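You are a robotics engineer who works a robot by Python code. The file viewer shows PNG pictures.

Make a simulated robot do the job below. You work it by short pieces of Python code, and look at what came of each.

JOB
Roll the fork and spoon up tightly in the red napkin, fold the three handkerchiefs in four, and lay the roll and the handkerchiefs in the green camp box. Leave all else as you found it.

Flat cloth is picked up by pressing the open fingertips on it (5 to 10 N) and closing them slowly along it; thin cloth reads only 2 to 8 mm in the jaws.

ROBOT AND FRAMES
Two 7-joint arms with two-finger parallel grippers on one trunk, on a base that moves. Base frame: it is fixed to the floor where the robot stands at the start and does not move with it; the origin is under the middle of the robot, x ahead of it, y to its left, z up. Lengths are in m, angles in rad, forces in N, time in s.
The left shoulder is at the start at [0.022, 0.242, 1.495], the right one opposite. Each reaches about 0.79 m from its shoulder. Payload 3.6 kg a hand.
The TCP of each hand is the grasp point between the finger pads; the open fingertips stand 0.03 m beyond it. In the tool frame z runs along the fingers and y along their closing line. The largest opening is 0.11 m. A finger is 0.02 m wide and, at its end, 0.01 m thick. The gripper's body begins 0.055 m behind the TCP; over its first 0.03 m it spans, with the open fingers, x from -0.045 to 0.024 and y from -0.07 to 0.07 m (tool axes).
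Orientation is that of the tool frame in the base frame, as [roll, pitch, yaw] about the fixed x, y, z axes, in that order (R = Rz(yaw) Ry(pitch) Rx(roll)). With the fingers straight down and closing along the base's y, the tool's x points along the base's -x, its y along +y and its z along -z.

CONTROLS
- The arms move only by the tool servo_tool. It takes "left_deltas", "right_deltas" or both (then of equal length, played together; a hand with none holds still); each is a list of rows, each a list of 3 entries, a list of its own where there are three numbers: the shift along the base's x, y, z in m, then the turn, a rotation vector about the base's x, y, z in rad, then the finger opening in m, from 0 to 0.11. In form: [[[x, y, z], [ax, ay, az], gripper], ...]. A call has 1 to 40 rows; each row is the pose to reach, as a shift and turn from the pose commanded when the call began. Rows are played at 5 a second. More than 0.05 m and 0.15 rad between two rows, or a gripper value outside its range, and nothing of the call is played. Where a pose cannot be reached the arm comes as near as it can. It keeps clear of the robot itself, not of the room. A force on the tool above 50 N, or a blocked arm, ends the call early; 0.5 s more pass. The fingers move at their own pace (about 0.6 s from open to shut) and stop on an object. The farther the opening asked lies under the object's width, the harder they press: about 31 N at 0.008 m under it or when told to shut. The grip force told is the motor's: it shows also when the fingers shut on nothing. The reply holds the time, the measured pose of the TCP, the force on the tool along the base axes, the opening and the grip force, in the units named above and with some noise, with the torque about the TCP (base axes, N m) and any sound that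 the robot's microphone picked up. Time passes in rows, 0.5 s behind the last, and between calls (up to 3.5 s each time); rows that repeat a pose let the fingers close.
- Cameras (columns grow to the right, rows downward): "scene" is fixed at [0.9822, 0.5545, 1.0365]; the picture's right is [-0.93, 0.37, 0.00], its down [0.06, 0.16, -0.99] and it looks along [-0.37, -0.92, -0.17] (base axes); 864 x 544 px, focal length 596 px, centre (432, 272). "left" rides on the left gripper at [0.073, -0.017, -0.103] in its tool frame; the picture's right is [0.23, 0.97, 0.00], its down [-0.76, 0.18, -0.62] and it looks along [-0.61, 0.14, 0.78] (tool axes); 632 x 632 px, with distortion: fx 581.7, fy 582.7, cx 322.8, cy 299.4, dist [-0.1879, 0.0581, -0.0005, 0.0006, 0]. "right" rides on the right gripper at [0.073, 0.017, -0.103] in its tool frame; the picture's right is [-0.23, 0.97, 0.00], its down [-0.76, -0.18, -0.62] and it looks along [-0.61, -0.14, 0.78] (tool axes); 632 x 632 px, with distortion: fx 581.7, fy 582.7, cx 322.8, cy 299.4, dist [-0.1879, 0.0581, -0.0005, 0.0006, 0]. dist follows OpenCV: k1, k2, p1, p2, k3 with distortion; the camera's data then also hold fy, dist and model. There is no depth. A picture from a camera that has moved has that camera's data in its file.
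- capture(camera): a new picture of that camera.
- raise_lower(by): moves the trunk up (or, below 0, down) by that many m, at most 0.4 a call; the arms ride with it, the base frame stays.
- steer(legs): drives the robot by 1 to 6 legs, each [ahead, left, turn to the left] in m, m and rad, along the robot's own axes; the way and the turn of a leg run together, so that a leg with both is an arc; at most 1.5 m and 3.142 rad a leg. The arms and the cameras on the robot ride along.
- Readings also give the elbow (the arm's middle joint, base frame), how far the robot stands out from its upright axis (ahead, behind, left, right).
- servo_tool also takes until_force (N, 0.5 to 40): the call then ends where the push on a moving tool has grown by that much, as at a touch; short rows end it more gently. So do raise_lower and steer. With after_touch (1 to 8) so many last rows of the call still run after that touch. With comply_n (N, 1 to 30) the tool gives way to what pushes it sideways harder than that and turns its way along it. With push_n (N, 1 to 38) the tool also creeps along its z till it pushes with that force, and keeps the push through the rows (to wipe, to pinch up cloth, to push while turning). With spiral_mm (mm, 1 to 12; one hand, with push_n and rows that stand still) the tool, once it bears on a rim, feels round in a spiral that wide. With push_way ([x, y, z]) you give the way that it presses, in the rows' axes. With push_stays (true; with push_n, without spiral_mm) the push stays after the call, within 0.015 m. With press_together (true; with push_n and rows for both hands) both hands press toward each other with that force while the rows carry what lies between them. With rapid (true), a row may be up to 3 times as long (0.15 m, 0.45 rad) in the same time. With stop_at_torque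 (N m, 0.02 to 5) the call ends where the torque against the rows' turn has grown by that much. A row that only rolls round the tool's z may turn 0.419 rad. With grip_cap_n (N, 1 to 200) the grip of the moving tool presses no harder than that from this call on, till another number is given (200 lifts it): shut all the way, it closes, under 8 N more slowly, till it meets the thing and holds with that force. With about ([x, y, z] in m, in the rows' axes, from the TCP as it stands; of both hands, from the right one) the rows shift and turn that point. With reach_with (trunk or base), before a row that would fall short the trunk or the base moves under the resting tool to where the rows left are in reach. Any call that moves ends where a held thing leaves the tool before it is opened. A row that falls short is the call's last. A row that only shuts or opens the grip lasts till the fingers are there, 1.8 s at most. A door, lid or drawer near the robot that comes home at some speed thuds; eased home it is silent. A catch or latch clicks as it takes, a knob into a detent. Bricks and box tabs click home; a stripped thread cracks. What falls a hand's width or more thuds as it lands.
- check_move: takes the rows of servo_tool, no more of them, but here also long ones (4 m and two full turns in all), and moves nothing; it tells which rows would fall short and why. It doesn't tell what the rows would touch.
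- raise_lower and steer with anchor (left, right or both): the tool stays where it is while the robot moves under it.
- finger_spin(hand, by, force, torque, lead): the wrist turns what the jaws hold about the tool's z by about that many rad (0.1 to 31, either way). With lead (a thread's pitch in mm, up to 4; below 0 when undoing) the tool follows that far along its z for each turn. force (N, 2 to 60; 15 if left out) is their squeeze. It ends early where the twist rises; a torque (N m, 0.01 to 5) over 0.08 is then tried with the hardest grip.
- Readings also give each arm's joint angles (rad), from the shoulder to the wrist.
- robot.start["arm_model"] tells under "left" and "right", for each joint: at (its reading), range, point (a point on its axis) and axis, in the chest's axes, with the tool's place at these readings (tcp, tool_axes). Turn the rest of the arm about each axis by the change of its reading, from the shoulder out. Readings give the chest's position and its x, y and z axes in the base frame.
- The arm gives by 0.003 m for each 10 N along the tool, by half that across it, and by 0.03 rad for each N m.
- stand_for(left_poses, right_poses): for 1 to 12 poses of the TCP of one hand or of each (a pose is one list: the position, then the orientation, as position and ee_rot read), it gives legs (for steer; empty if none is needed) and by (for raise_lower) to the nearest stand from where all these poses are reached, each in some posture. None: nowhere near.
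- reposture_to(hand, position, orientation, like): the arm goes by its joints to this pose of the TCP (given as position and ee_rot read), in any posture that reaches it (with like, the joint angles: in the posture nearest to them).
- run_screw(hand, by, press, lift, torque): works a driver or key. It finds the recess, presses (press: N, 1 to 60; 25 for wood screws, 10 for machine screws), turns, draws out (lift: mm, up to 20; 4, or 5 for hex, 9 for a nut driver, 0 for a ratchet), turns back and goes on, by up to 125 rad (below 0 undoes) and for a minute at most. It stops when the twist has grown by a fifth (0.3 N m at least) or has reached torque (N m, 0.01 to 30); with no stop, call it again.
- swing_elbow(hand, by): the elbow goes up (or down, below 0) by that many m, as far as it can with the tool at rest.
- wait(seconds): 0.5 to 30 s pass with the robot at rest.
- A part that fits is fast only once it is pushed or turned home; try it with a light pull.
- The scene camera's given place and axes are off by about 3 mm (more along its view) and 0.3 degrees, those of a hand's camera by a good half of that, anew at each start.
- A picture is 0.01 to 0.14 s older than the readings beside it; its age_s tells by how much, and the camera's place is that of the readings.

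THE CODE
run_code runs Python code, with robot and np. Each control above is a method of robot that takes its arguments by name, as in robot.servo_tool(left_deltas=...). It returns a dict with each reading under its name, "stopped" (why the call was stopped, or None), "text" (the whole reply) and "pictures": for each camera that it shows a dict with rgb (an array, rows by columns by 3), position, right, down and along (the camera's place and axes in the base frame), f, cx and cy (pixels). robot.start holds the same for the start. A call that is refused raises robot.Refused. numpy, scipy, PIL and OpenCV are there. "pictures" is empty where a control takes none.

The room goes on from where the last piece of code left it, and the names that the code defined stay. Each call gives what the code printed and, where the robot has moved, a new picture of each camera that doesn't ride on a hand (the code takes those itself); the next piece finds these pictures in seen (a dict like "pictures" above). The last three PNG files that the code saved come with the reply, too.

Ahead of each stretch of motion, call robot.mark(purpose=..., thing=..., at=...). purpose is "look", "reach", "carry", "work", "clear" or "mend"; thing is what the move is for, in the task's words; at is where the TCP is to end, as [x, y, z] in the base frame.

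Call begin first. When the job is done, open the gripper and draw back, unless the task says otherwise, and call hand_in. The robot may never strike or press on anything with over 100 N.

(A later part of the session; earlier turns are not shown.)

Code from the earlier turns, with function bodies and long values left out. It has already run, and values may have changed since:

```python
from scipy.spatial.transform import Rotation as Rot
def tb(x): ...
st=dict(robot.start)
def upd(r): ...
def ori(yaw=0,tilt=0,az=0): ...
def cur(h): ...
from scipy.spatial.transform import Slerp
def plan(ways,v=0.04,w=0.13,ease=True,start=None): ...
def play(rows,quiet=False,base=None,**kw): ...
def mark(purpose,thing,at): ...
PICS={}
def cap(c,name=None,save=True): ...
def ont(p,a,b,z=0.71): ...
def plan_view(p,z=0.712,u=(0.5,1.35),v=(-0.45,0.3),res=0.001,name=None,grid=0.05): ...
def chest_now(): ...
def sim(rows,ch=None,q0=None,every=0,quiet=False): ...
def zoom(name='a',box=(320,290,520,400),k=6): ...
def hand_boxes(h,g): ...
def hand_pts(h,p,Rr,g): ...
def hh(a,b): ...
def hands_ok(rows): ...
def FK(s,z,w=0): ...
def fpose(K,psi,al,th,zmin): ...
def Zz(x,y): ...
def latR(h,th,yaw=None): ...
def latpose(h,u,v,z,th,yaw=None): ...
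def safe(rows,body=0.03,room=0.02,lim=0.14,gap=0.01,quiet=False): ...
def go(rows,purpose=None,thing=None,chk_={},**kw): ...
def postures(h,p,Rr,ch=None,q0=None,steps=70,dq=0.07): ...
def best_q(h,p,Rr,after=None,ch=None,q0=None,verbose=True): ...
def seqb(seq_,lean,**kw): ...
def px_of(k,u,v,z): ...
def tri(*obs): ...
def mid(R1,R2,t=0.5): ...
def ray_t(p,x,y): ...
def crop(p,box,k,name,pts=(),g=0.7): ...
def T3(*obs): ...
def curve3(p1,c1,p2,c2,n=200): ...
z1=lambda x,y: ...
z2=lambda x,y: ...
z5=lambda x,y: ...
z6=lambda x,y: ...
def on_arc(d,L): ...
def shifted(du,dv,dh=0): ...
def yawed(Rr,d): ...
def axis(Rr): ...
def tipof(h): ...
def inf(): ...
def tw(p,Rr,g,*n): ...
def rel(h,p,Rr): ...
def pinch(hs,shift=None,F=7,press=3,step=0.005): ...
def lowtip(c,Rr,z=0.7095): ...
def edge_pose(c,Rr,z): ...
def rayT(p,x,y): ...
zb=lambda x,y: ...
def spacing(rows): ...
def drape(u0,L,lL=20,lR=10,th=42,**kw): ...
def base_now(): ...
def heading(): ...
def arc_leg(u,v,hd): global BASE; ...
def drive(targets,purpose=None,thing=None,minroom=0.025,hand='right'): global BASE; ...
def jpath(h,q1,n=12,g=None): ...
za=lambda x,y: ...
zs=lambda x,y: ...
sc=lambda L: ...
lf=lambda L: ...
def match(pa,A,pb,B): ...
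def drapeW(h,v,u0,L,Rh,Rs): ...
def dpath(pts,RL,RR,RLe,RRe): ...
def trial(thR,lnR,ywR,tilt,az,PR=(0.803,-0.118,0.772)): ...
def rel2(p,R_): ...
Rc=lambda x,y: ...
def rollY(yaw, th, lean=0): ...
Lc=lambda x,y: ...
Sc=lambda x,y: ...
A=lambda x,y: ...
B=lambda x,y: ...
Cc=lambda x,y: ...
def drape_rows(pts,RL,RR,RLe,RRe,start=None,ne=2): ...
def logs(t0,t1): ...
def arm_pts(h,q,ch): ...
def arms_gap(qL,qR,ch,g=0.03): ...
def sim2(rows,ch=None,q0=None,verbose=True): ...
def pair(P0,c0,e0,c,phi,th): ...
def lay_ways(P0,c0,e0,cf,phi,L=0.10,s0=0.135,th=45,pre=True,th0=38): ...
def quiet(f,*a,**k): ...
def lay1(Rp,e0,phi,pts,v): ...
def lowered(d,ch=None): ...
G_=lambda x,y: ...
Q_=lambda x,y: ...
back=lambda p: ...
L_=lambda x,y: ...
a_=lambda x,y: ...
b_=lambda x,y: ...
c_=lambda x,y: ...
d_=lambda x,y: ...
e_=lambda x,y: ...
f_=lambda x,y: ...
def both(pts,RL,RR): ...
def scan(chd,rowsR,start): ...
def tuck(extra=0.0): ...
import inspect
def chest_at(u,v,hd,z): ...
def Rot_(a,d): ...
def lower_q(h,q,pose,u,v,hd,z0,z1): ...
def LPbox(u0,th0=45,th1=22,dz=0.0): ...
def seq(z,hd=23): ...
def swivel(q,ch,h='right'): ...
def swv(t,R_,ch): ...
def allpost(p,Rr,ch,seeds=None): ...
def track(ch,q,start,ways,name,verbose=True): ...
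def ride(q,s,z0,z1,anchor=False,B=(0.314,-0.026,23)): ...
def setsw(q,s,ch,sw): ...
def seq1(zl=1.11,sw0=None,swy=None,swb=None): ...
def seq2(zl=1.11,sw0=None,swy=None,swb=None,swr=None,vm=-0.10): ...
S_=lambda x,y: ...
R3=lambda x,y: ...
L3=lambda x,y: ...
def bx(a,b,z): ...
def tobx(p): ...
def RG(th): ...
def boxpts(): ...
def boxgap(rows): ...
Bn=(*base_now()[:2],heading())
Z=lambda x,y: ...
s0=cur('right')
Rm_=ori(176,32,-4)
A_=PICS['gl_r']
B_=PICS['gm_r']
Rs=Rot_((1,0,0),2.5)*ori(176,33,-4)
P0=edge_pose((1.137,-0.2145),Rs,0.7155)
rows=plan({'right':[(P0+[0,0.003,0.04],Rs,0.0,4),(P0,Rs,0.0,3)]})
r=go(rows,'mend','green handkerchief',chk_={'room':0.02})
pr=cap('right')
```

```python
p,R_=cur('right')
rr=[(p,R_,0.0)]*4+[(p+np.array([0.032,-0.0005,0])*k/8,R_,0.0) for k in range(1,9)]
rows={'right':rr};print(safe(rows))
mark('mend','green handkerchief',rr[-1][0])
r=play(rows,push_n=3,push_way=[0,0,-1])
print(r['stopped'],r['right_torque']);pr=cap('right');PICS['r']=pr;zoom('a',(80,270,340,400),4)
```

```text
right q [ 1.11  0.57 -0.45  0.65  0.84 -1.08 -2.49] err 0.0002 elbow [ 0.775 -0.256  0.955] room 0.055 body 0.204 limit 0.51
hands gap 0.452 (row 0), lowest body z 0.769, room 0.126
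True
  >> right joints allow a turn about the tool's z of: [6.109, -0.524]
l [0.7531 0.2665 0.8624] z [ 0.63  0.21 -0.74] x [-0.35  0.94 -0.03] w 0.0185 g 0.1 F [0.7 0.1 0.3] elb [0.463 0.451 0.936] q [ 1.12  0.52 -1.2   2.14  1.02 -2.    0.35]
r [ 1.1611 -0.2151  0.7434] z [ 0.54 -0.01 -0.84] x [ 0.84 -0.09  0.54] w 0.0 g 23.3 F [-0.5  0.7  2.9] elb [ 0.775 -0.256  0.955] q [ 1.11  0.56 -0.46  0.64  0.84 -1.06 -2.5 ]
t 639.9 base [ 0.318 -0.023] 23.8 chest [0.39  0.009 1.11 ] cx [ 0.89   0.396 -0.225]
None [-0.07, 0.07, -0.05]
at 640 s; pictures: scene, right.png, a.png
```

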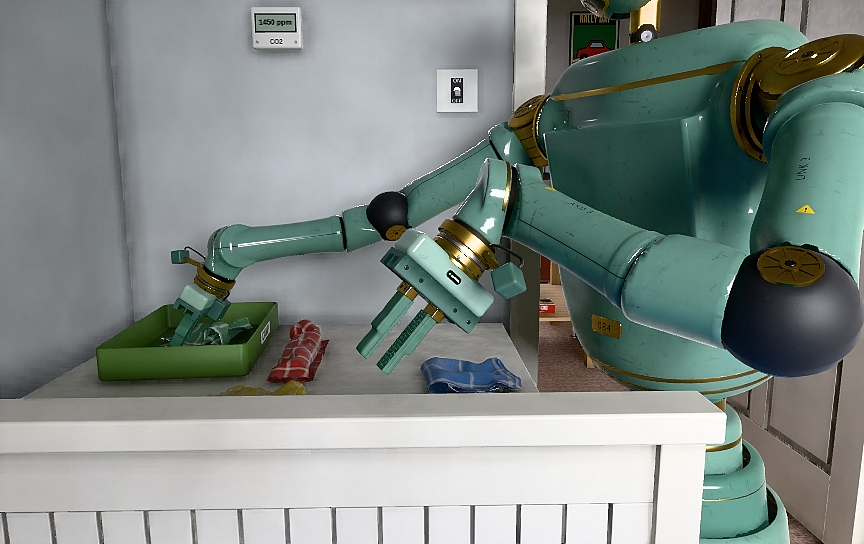

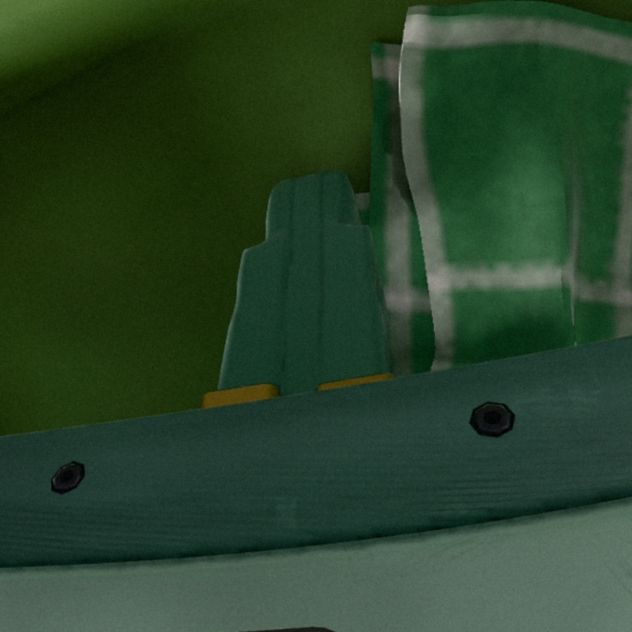

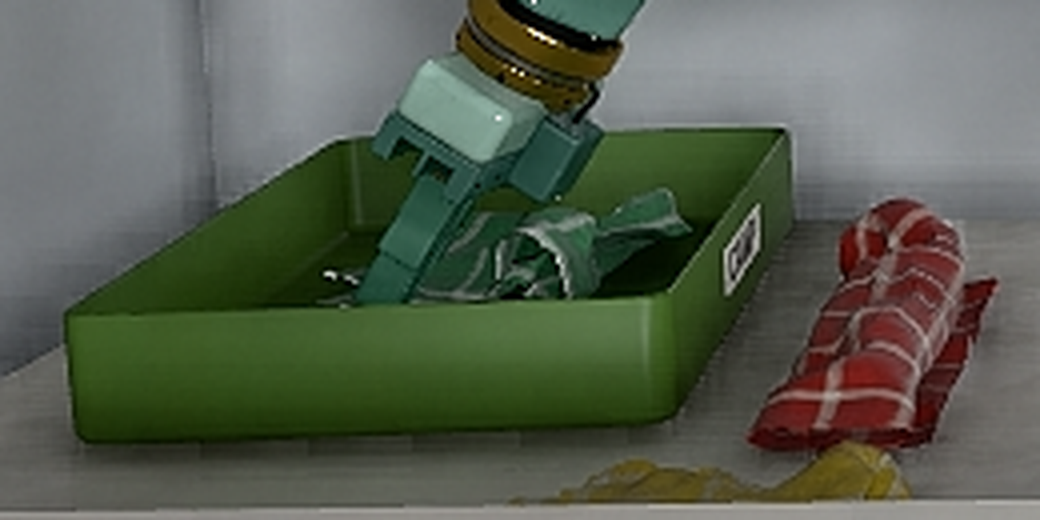

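```python
pr=PICS['r'];PICS['gs_r']=pr
print('L2',ont(pr,372,44,0.7162),'L1',ont(pr,408,8,0.7227),'L4 hem',ont(pr,363,194,0.7135),'L1 ridge',ont(pr,510,0,0.73),ont(pr,630,22,0.722))
print('wall foot',ont(pr,0,115,0.713),ont(pr,120,55,0.713),ont(pr,230,5,0.713))
print(tipof('right'))
crop(pr,(0,0,632,400),1.6,'a',g=0.45)
```

```text
L2 [ 1.2154 -0.2395  0.7162] L1 [ 1.2193 -0.2505  0.7227] L4 hem [ 1.1787 -0.2267  0.7135] L1 ridge [ 1.2117 -0.273   0.73  ] [ 1.2015 -0.3019  0.722 ]
wall foot [ 1.2357 -0.1248  0.713 ] [ 1.2379 -0.1698  0.713 ] [ 1.2398 -0.2053  0.713 ]
[ 1.17739961 -0.21526115  0.71824016]
at 640 s; pictures: a.png
```

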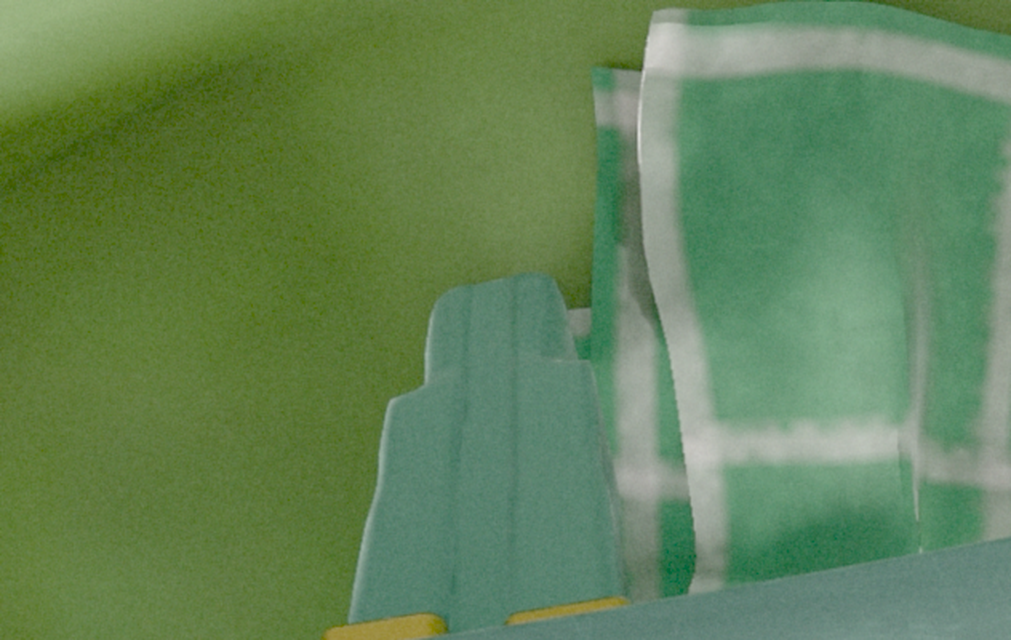

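```python
p,R_=cur('right')
rows=plan({'right':[(p+[-0.004,0.004,0.025],R_,0.0,2),tw((1.135,-0.222,0.815),ori(168,28,-4),0.075,4)]})
boxgap(rows)
r=go(rows,'mend','green handkerchief',chk_={'room':0.02})
print(r['stopped']);pr=cap('right');PICS['r']=pr;PICS['gn_r']=pr
plan_view(pr,0.716,(1.0,1.28),(-0.39,-0.1),0.0003,'b')
zoom('a',(150,295,280,355),8)
```

```text
box gap 0.059 row 0 of 6
right q [ 1.02  0.7  -0.33  1.15  1.05 -1.67 -2.05] err 0.0000 elbow [ 0.761 -0.302  0.954] room 0.046 body 0.205 limit 0.55
hands gap 0.463 (row 2), lowest body z 0.777, room 0.120
  >> right joints allow a turn about the tool's z of: [6.283, -1.047]
l [0.7532 0.2664 0.8623] z [ 0.63  0.21 -0.74] x [-0.35  0.94 -0.03] w 0.0185 g 0.0 F [0.2 0.2 0.4] elb [0.463 0.452 0.936] q [ 1.12  0.52 -1.2   2.14  1.02 -2.    0.35]
r [ 1.1207 -0.2217  0.8404] z [ 0.47 -0.03 -0.88] x [ 0.86 -0.2   0.46] w 0.075 g 0.1 F [ 0.4  0.8 -0.1] elb [ 0.761 -0.304  0.954] q [ 1.02  0.7  -0.34  1.16  1.05 -1.67 -2.05]
t 641.6 base [ 0.318 -0.023] 23.8 chest [0.39  0.009 1.11 ] cx [ 0.89   0.396 -0.225]
None
at 642 s; pictures: scene, right.png, b.png, a.png
```

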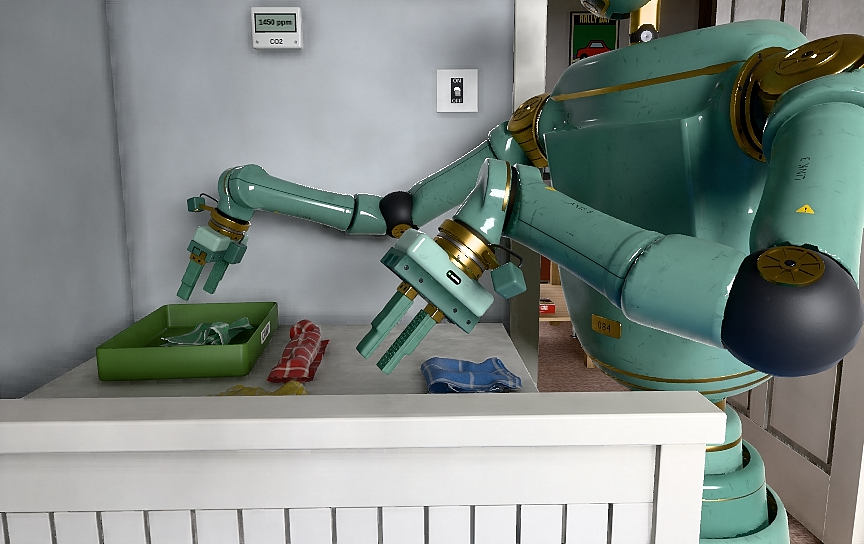

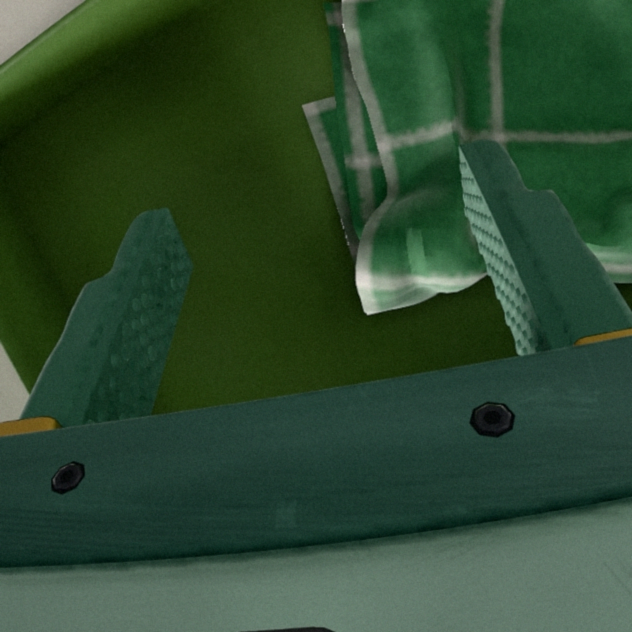

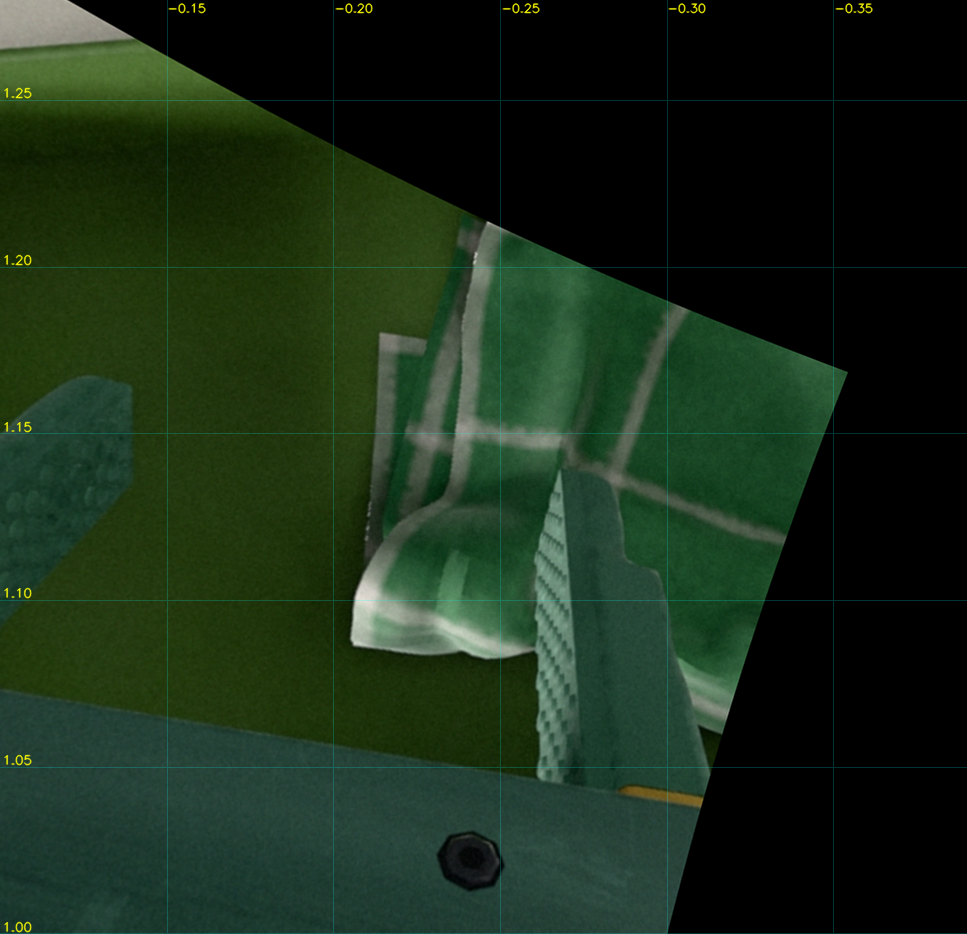

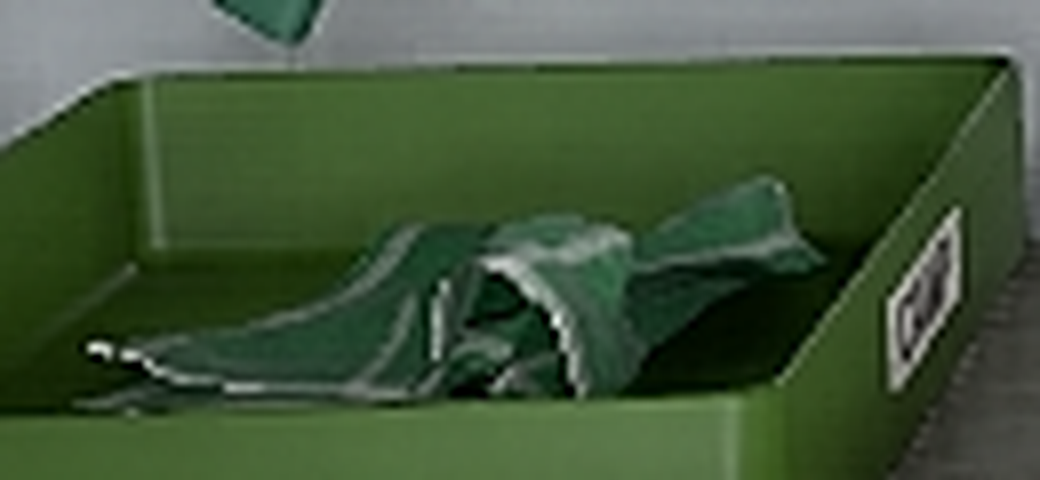

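```python
Rq=yawed(rollY(90,15,-3),-8)
rows=plan({'right':[tw((1.109,-0.241,0.775),Rq,0.064),tw((1.108,-0.243,0.7252),Rq,0.064,3)]},w=0.14)
boxgap(rows);sim(rows,every=2)
```

```text
box gap 0.028 row 13 of 14
    0 [ 1.02  0.69 -0.32  1.15  1.04 -1.71 -1.91] 0.0 [ 0.761 -0.3    0.952] 0.048 0.216
    2 [ 1.01  0.66 -0.27  1.15  1.01 -1.78 -1.63] 0.0 [ 0.762 -0.293  0.949] 0.055 0.213
    4 [ 1.02  0.63 -0.23  1.12  0.99 -1.84 -1.36] 0.0 [ 0.763 -0.285  0.946] 0.063 0.21
    6 [ 1.03  0.59 -0.18  1.07  0.97 -1.89 -1.11] 0.0 [ 0.765 -0.275  0.945] 0.073 0.207
    8 [ 1.04  0.56 -0.13  1.01  0.94 -1.91 -0.88] 0.0 [ 0.767 -0.266  0.945] 0.082 0.205
    10 [ 1.06  0.53 -0.08  0.94  0.91 -1.91 -0.66] 0.0 [ 0.77  -0.258  0.946] 0.09 0.203
    12 [ 1.04  0.53 -0.11  0.88  0.88 -1.79 -0.71] 0.0 [ 0.767 -0.258  0.941] 0.09 0.201
right q [ 1.03  0.52 -0.13  0.83  0.85 -1.71 -0.74] err 0.0000 elbow [ 0.766 -0.256  0.939] room 0.048 body 0.200 limit 0.79
at 642 s; pictures: none, as the robot has not moved
```

```python
r=go(rows,'mend','green handkerchief')
print(r['stopped']);pr=cap('right');PICS['r']=pr
zoom('a',(150,285,280,355),8)
```

```text
right q [ 1.03  0.52 -0.13  0.83  0.85 -1.71 -0.74] err 0.0000 elbow [ 0.766 -0.256  0.939] room 0.048 body 0.200 limit 0.79
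hands gap 0.467 (row 0), lowest body z 0.787, room 0.082
  >> right joints allow a turn about the tool's z of: [4.363, -2.269]
l [0.7531 0.2663 0.8624] z [ 0.63  0.21 -0.74] x [-0.35  0.94 -0.03] w 0.0185 g 0.1 F [ 0.  -0.1  0.5] elb [0.463 0.452 0.936] q [ 1.12  0.52 -1.2   2.14  1.02 -2.    0.35]
r [ 1.1007 -0.2404  0.7537] z [ 0.25 -0.09 -0.96] x [-0.15 -0.99  0.05] w 0.0629 g 0.0 F [-0.2  0.6  0.3] elb [ 0.766 -0.257  0.939] q [ 1.03  0.53 -0.14  0.83  0.86 -1.71 -0.74]
t 644.7 base [ 0.318 -0.023] 23.8 chest [0.39  0.009 1.11 ] cx [ 0.89   0.396 -0.225]
None
at 645 s; pictures: scene, right.png, a.png
```

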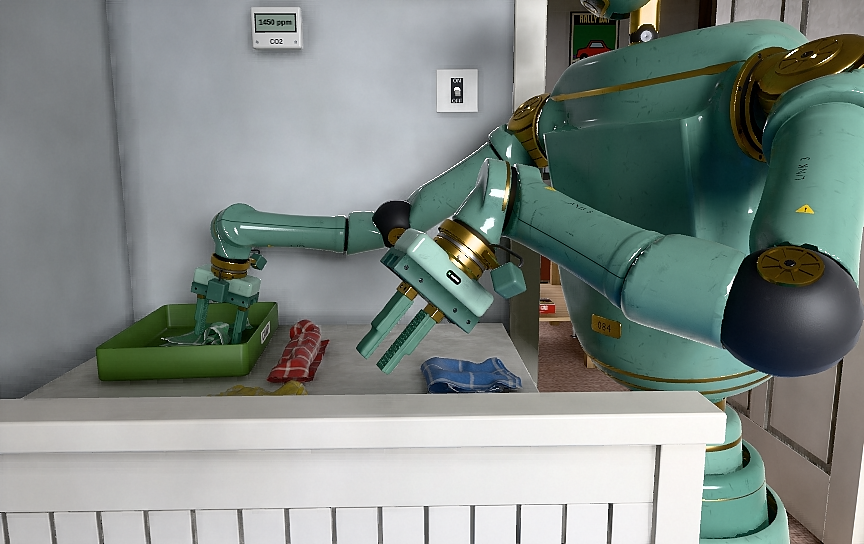

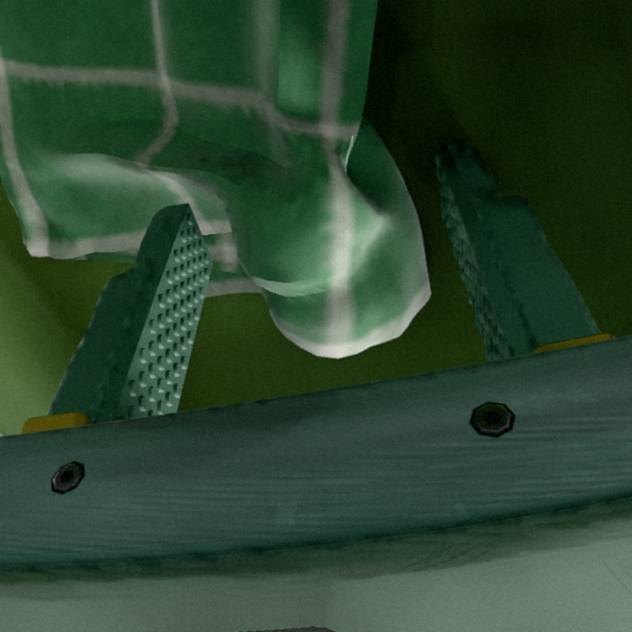

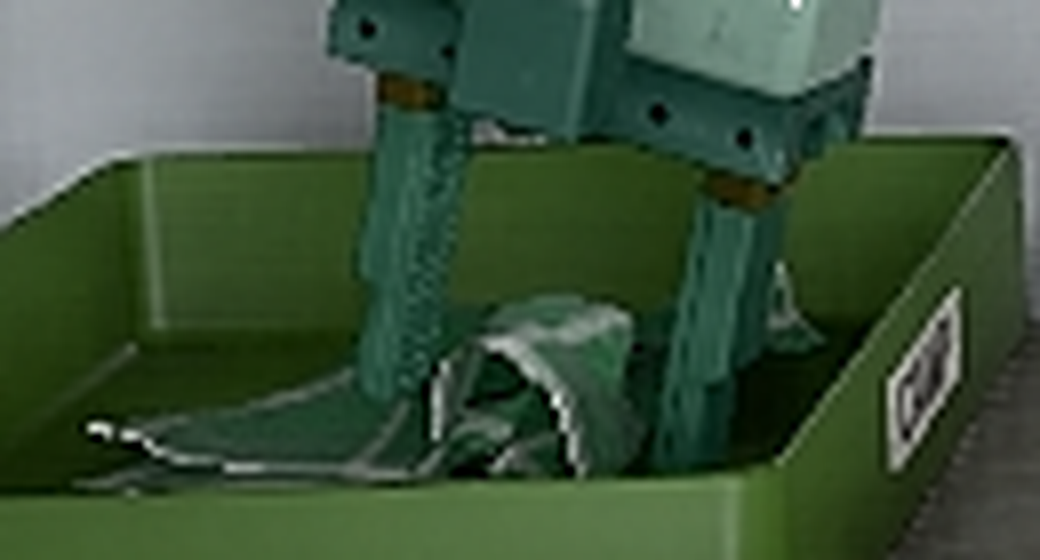

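```python
p,R_=cur('right')
rr=[(p+np.array([0,0,-0.0005*k]),R_,g) for k,g in zip(range(1,6),(0.052,0.042,0.032,0.022,0.014))]+[(p+np.array([0,0,-0.0025]),R_,0.0)]
r=go({'right':rr},'mend','green handkerchief')
print(r['stopped']);pr=cap('right');PICS['r']=pr
zoom('a',(150,285,280,355),8)
```

```text
right q [ 1.03  0.53 -0.14  0.81  0.85 -1.69 -0.75] err 0.0000 elbow [ 0.766 -0.256  0.939] room 0.091 body 0.200 limit 0.78
hands gap 0.478 (row 4), lowest body z 0.784, room 0.082
  >> right joints allow a turn about the tool's z of: [4.363, -2.269]
l [0.753  0.2664 0.8624] z [ 0.63  0.21 -0.74] x [-0.35  0.94 -0.03] w 0.0185 g 0.1 F [-0.1 -0.1  0.5] elb [0.463 0.452 0.936] q [ 1.12  0.52 -1.2   2.14  1.02 -2.    0.35]
r [ 1.1007 -0.2402  0.7523] z [ 0.26 -0.09 -0.96] x [-0.15 -0.99  0.05] w 0.0037 g 6.3 F [0.1 0.1 1. ] elb [ 0.764 -0.258  0.937] q [ 1.03  0.53 -0.14  0.83  0.85 -1.7  -0.74]
t 651.9 base [ 0.318 -0.023] 23.8 chest [0.39  0.009 1.11 ] cx [ 0.89   0.396 -0.225]
None
at 652 s; pictures: scene, right.png, a.png
```

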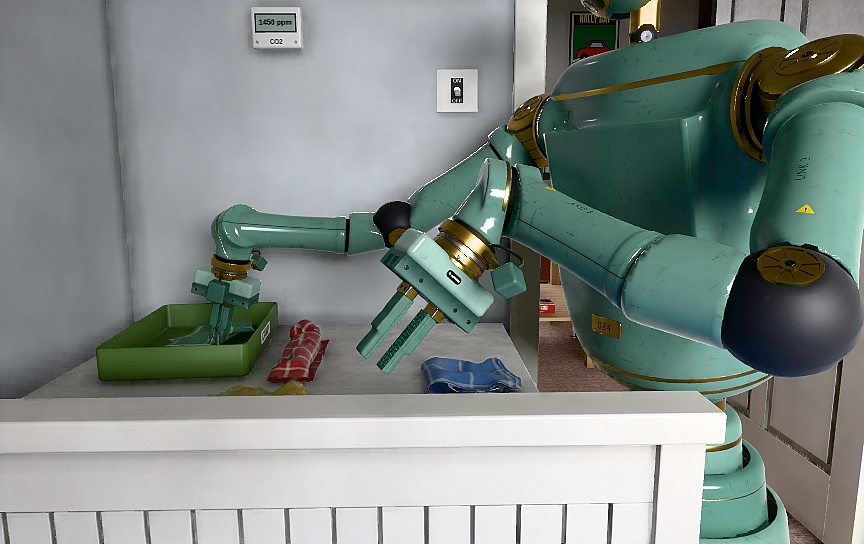

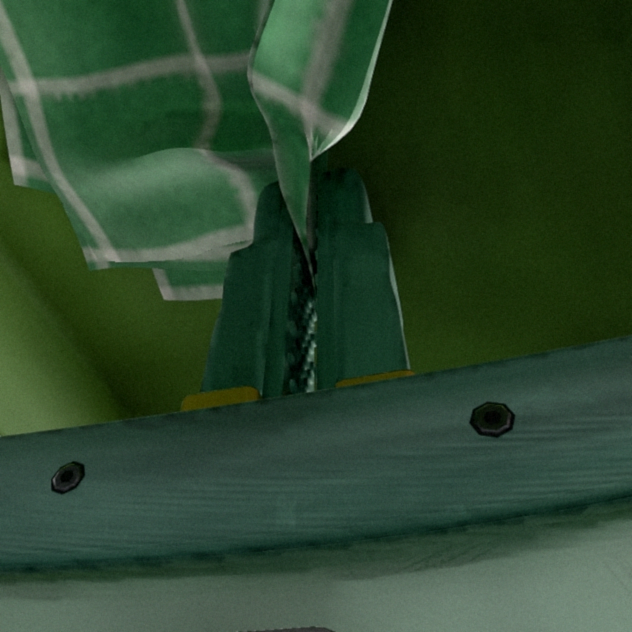

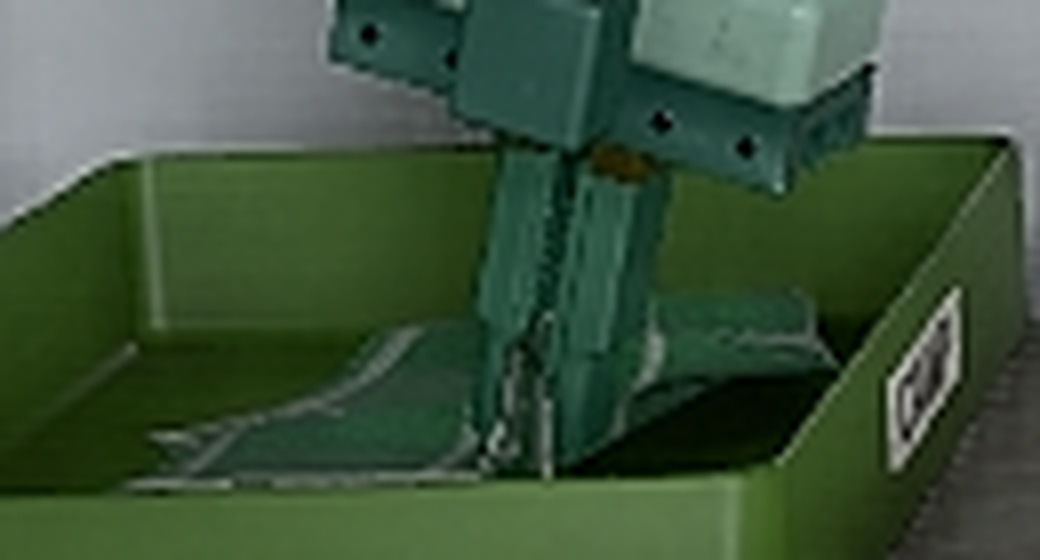

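```python
PICS['gq_r']=pr;PICS['gq_s']=PICS['sz']
crop(pr,(0,0,400,330),2.6,'a',g=0.5)
plan_view(pr,0.717,(1.05,1.27),(-0.33,-0.15),0.0003,'b')
for p,z in [((163,299),0.713),((88,267),0.716),((95,262),0.722),((15,185),0.716),((15,185),0.725),((20,88),0.722)]: print(p,ont(pr,*p,z))
```

```text
(163, 299) [ 1.1863 -0.2171  0.713 ]
(88, 267) [ 1.2072 -0.2373  0.716 ]
(95, 262) [ 1.1957 -0.2414  0.722 ]
(15, 185) [ 1.2163 -0.2736  0.716 ]
(15, 185) [ 1.2051 -0.2755  0.725 ]
(20, 88) [ 1.1838 -0.3004  0.722 ]
at 652 s; pictures: a.png, b.png
```

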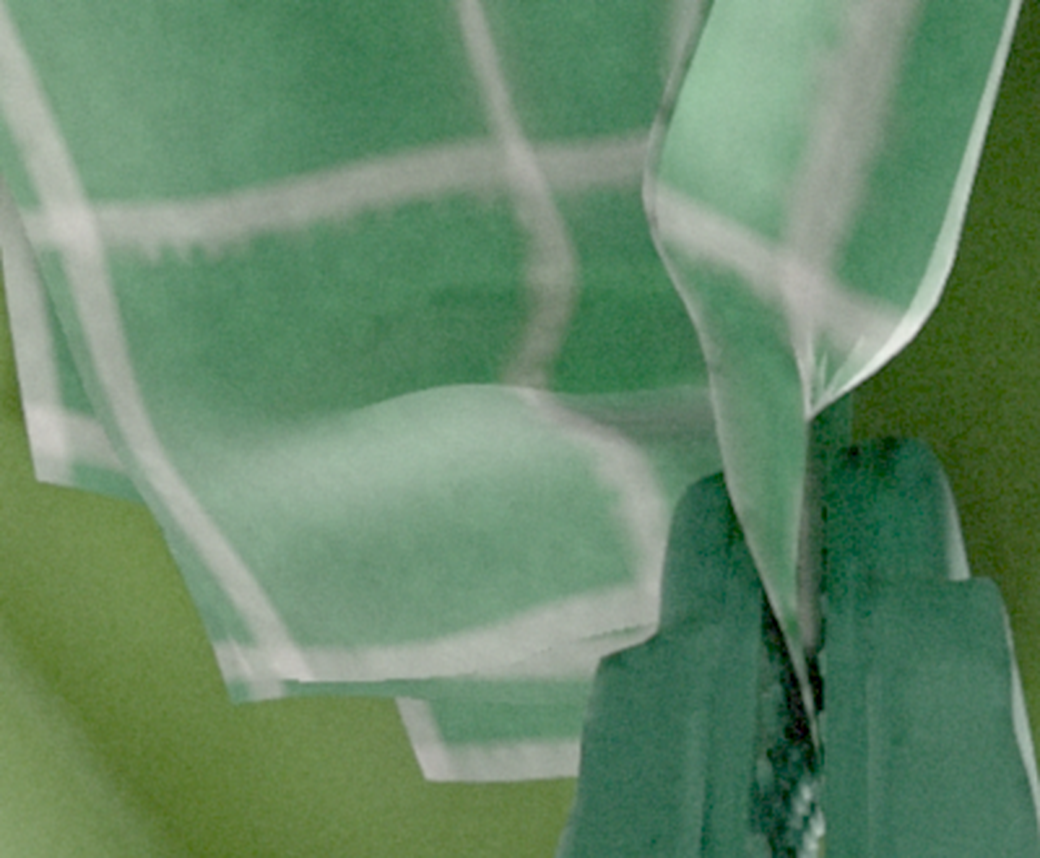

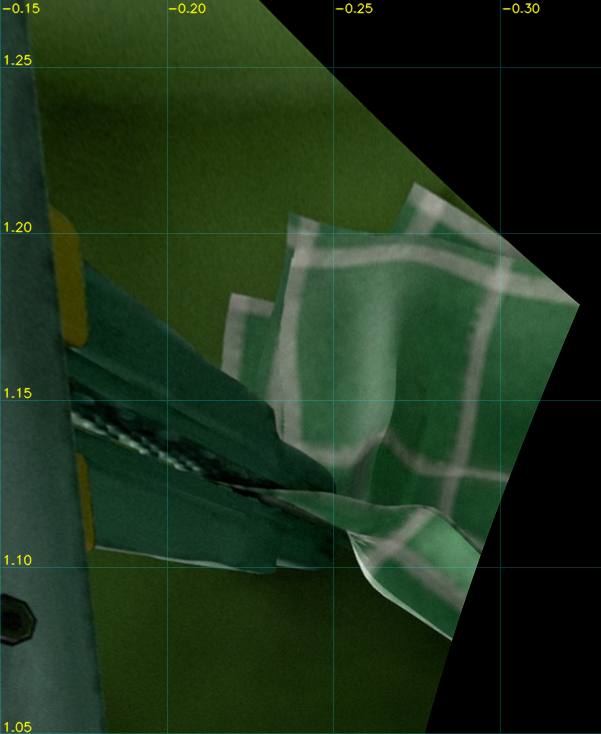

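```python
Wq=[tw((1.112,-0.247,0.742),yawed(rollY(90,30,-3),0),0,3),tw((1.108,-0.250,0.758),yawed(rollY(90,50,-3),6),0,4)]
rows=plan({'right':Wq})
boxgap(rows);print(safe(rows));sim(rows,every=2)
pts=hand_pts('right',*rows['right'][-1][:2],0.02);lo=pts[np.argsort(pts[:,2])];print(lo[lo[:,0]<1.03][:4].round(3))
```

```text
box gap 0.011 row 6 of 7
right q [ 0.48  0.69 -0.05  1.48  0.63 -1.06 -0.87] err 0.0001 elbow [ 0.666 -0.35   0.88 ] room -0.002 body 0.200 limit 0.95
NOT SAFE right (np.float64(0.0001), np.float64(-0.002), np.float64(0.2), np.float64(0.95))
hands gap 0.457 (row 5), lowest body z 0.756, room 0.057
False
    0 [ 0.93  0.56 -0.13  0.98  0.85 -1.66 -0.75] 0.0001 [ 0.75  -0.273  0.922] 0.075 0.2
    2 [ 0.77  0.62 -0.11  1.21  0.83 -1.51 -0.81] 0.0 [ 0.722 -0.303  0.902] 0.045 0.201
    4 [ 0.62  0.67 -0.08  1.37  0.75 -1.3  -0.84] 0.0 [ 0.694 -0.329  0.889] 0.019 0.201
    6 [ 0.48  0.69 -0.05  1.48  0.63 -1.06 -0.87] 0.0 [ 0.666 -0.35   0.88 ] -0.002 0.2
right q [ 0.48  0.69 -0.05  1.48  0.63 -1.06 -0.87] err 0.0001 elbow [ 0.666 -0.35   0.88 ] room -0.002 body 0.200 limit 0.95
[[ 0.995 -0.231  0.756]
 [ 0.996 -0.249  0.756]
 [ 0.997 -0.266  0.757]
 [ 0.998 -0.283  0.758]]
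at 652 s; pictures: none, as the robot has not moved
```

```python
ch=chest_now();q0=np.array(st['right_joint angles']);s0=cur('right');print(swivel(q0,ch),tb(st['right_elbow']))
Wq=[tw((1.113,-0.246,0.742),yawed(rollY(90,30,-3),-1),0,3),tw((1.110,-0.248,0.758),yawed(rollY(90,47,-3),5),0,4)]
for sw in (20,12,5):
    q=setsw(q0,s0,ch,sw);q,s=track(ch,q,s0,Wq,'lay')
    q,s=track(ch,q,s,[(s[0]-0.035*axis(s[1])+[0,0,0.006],s[1],0.02),(s[0]+[0.0,0.02,0.08],s[1],0.06)],'out')
```

```text
27.91721168436058 [ 0.764 -0.258  0.937]
  swing    [ 1.02  0.47  0.01  0.83  0.73 -1.72 -0.8 ] [ 0.763 -0.244  0.932] sw 19
  lay      7 [ 0.52  0.58  0.06  1.45  0.63 -1.19 -0.97] [ 0.671 -0.32   0.866] sw 33 [0.0001, 0.028, 0.187, 0.88] hand 0.062
  out      3 [ 0.63  0.59  0.07  1.6   0.74 -1.5  -0.85] [ 0.693 -0.313  0.88 ] sw 30 [0.0, 0.016, 0.187, 0.84] hand 0.062
  swing    [ 1.03  0.43  0.1   0.83  0.64 -1.73 -0.83] [ 0.763 -0.234  0.929] sw 13
  lay      7 [ 0.53  0.51  0.15  1.45  0.6  -1.22 -1.05] [ 0.669 -0.302  0.857] sw 27 [0.0001, 0.046, 0.178, 0.84] hand 0.062
  out      3 [ 0.64  0.51  0.15  1.6   0.7  -1.53 -0.93] [ 0.692 -0.292  0.87 ] sw 23 [0.0, 0.037, 0.176, 0.84] hand 0.062
  swing    [ 1.04  0.37  0.24  0.83  0.51 -1.73 -0.9 ] [ 0.763 -0.22   0.927] sw 4
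  lay      7 [ 0.56  0.41  0.26  1.45  0.56 -1.25 -1.16] [ 0.667 -0.275  0.847] sw 18 [0.0001, 0.07, 0.165, 0.76] hand 0.062
  out      3 [ 0.67  0.39  0.27  1.6   0.63 -1.56 -1.05] [ 0.691 -0.26   0.859] sw 13 [0.0, 0.062, 0.16, 0.79] hand 0.062
at 652 s; pictures: none, as the robot has not moved
```

```python
r=upd(robot.swing_elbow(hand='right',by=-0.012));print(tb(st['right_elbow']).round(3),swivel(np.array(st['right_joint angles']),chest_now()))
rows=plan({'right':Wq});boxgap(rows)
r=go(rows,'mend','green handkerchief',chk_={'room':0.022})
if r: print(r['stopped'])
pr=cap('right');PICS['r']=pr
zoom('a',(150,285,290,355),8)
```

```text
[ 0.762 -0.233  0.929] 11.751620300397242
box gap 0.014 row 6 of 7
right q [ 0.54  0.5   0.16  1.45  0.6  -1.22 -1.06] err 0.0001 elbow [ 0.668 -0.299  0.856] room 0.049 body 0.176 limit 0.83
hands gap 0.455 (row 5), lowest body z 0.762, room 0.062
  >> right joints allow a turn about the tool's z of: [6.283, -2.618]
l [0.7531 0.2665 0.8624] z [ 0.63  0.21 -0.74] x [-0.35  0.94 -0.03] w 0.0185 g 0.0 F [ 0.1 -0.2  0.2] elb [0.462 0.451 0.937] q [ 1.12  0.52 -1.2   2.14  1.02 -2.    0.35]
r [ 1.0883 -0.248   0.7788] z [ 0.73  0.01 -0.68] x [ 0.05 -1.    0.04] w 0.0036 g 4.7 F [ 0.5  0.9 -0.3] elb [ 0.668 -0.3    0.856] q [ 0.54  0.5   0.15  1.45  0.6  -1.23 -1.05]
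t 654.8 base [ 0.318 -0.023] 23.8 chest [0.39  0.009 1.11 ] cx [ 0.89   0.396 -0.225]
None
at 655 s; pictures: scene, right.png, a.png
```

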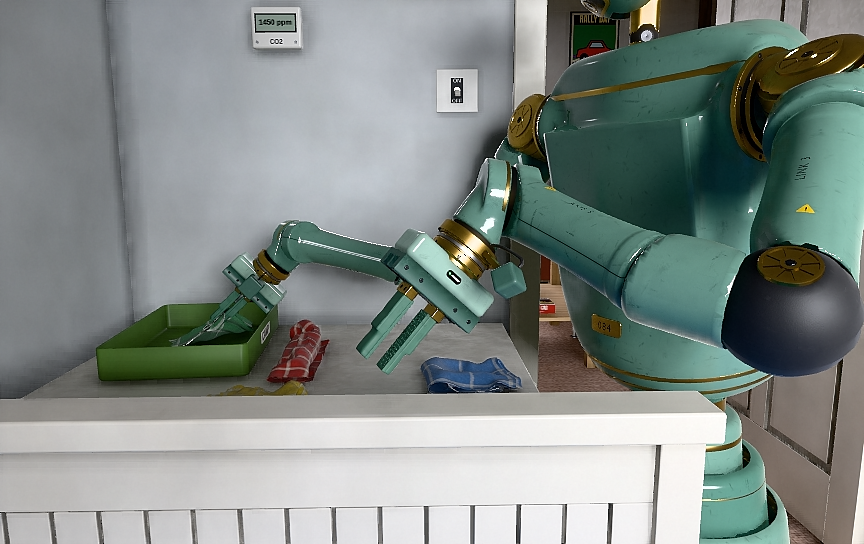

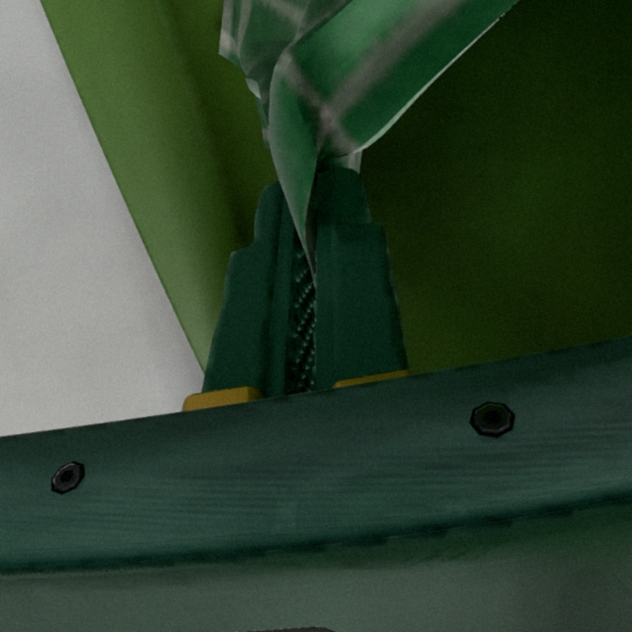

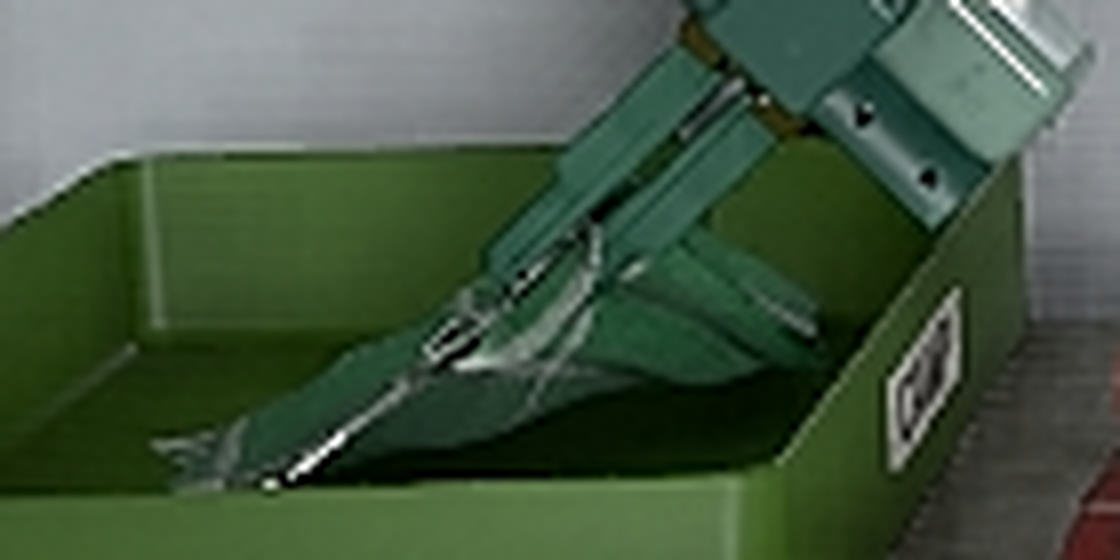

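```python
p,R_=cur('right');ax_=axis(R_)
Rv=ori(160,30,0)
Wr=[(p+np.array([0,0,0.003])-0.004*ax_,R_,0.018,2),(p+np.array([0,0,0.005])-0.04*ax_,R_,0.024,3),tw((1.10,-0.245,0.825),Slerp([0,1],Rot.concatenate([R_,Rv]))(0.3),0.06,2),tw((1.135,-0.235,0.84),Rv,0.09,3)]
rows=plan({'right':Wr},w=0.14);boxgap(rows)
r=go(rows,'clear','green handkerchief',chk_={'room':0.022})
if r:
    print(r['stopped']);pr=cap('right');PICS['r']=pr;PICS['gt_r']=pr
    plan_view(pr,0.716,(1.0,1.28),(-0.39,-0.1),0.0003,'b')
    zoom('a',(150,295,280,355),8)
```

```text
box gap 0.016 row 0 of 14
right q [ 0.99  0.71 -0.22  1.22  1.06 -1.72 -1.95] err 0.0000 elbow [ 0.757 -0.31   0.951] room 0.018 body 0.174 limit 0.86
NOT SAFE right (np.float64(0.0), np.float64(0.018), np.float64(0.174), np.float64(0.86))
hands gap 0.446 (row 4), lowest body z 0.764, room 0.055
at 655 s; pictures: none, as the robot has not moved
```

```python
Rv=ori(160,27,0)
Wr=[(p+np.array([0,0,0.003])-0.004*ax_,R_,0.018,2),(p+np.array([0,0,0.005])-0.04*ax_,R_,0.024,3),tw((1.115,-0.232,0.825),Slerp([0,1],Rot.concatenate([R_,Rv]))(0.2),0.06,2),tw((1.14,-0.23,0.84),Rv,0.09,3)]
rows=plan({'right':Wr},w=0.14);boxgap(rows)
r=go(rows,'clear','green handkerchief',chk_={'room':0.022})
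if r:
    print(r['stopped']);pr=cap('right');PICS['r']=pr;PICS['gt_r']=pr
    plan_view(pr,0.716,(1.0,1.28),(-0.39,-0.1),0.0003,'b')
    zoom('a',(150,295,280,355),8)
```

```text
box gap 0.016 row 0 of 14
right q [ 1.06  0.67 -0.23  1.12  1.07 -1.76 -1.97] err 0.0000 elbow [ 0.768 -0.295  0.961] room 0.038 body 0.174 limit 0.86
hands gap 0.446 (row 4), lowest body z 0.764, room 0.062
  >> right joints allow a turn about the tool's z of: [6.109, -1.047]
l [0.7531 0.2663 0.8624] z [ 0.63  0.21 -0.74] x [-0.35  0.94 -0.03] w 0.0185 g 0.0 F [ 0.3 -0.2  0.2] elb [0.464 0.451 0.936] q [ 1.12  0.52 -1.2   2.14  1.02 -2.    0.35]
r [ 1.1267 -0.2303  0.8662] z [ 0.45 -0.   -0.89] x [ 0.84 -0.34  0.43] w 0.0896 g 0.0 F [0.2 0.3 0.2] elb [ 0.768 -0.295  0.961] q [ 1.06  0.67 -0.22  1.12  1.06 -1.76 -1.97]
t 658.1 base [ 0.318 -0.023] 23.8 chest [0.39  0.009 1.11 ] cx [ 0.89   0.396 -0.225]
None
at 658 s; pictures: scene, right.png, b.png, a.png
```

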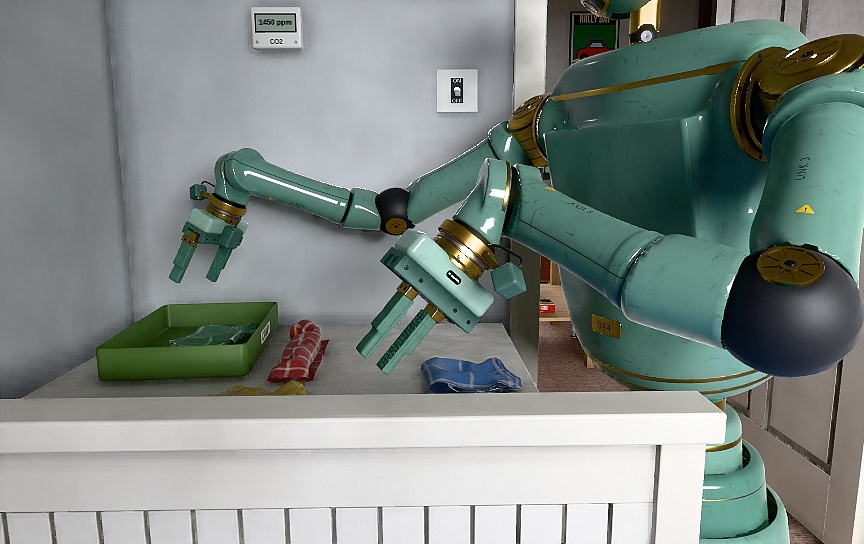

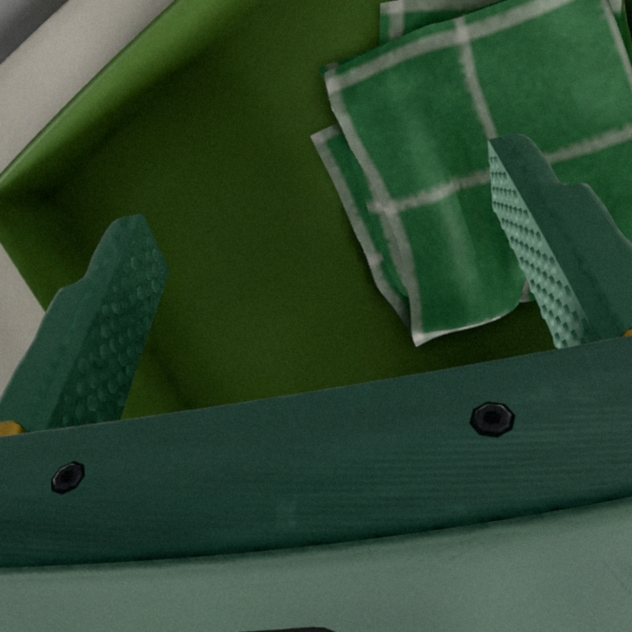

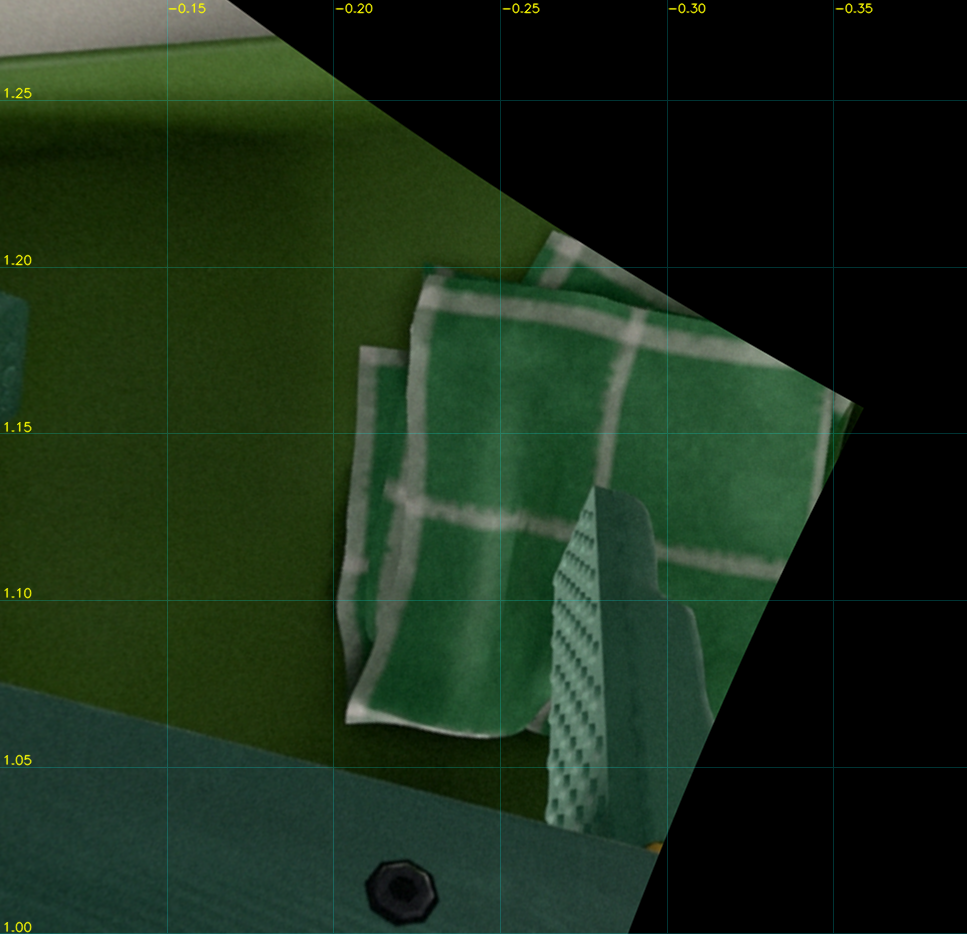

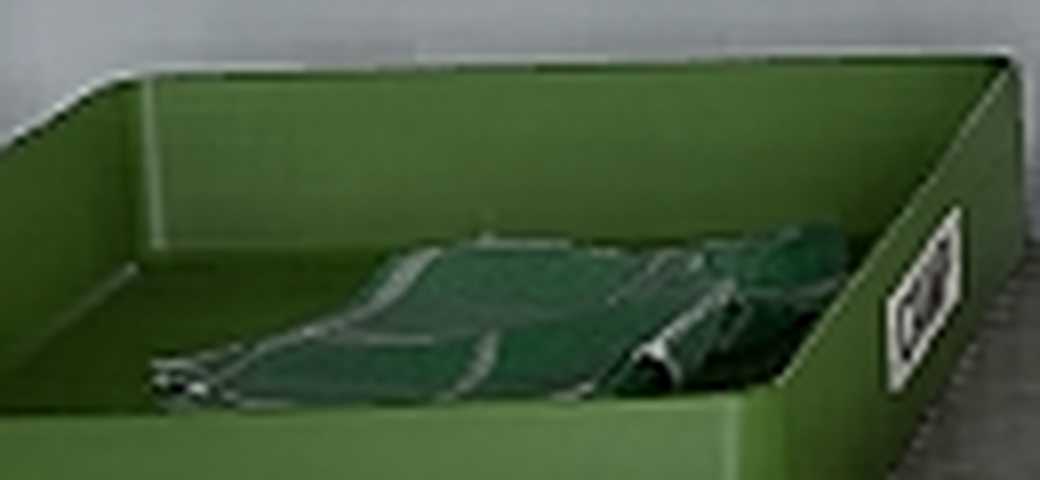

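```python
B_=PICS['gt_r'];crop(B_,(290,0,560,230),4,'a',g=0.5)
for z in (1.11,1.07):
    ch=chest_at(*Bn,z)
    for yaw,az in ((210,30),(203,23),(30,30)):
        for tau in (28,35,42):
            R_=ori(yaw,tau,az);P=allpost(edge_pose((1.185,-0.242),R_,0.713),R_,ch,seeds=[[1.0,0.5,-0.3,0.8,0.9,-1.2,-2.7 if yaw>100 else 0.3]])
            P=[x for x in P if -30<swivel(x[1],ch)<70]
            print(z,yaw,tau,P[0][1:] if P else None, round(swivel(P[0][1],ch)) if P else '')
```

```text
1.11 210 28 None 
1.11 210 35 None 
1.11 210 42 None 
1.11 203 28 None 
1.11 203 35 None 
1.11 203 42 None 
1.11 30 28 None 
1.11 30 35 None 
1.11 30 42 None 
1.07 210 28 None 
1.07 210 35 None 
1.07 210 42 None 
1.07 203 28 None 
1.07 203 35 None 
1.07 203 42 None 
1.07 30 28 None 
1.07 30 35 (array([ 1.23,  0.64, -0.19,  0.5 ,  1.22, -1.19, -0.36]), array([ 0.798, -0.273,  0.941]), np.float64(0.07), np.float64(0.217), np.float64(0.47)) 31
1.07 30 42 (array([ 1.2 ,  0.36,  0.82,  0.69,  0.54, -1.35, -0.65]), array([ 0.791, -0.22 ,  0.908]), np.float64(0.059), np.float64(0.195), np.float64(0.65)) -27
at 658 s; pictures: a.png
```

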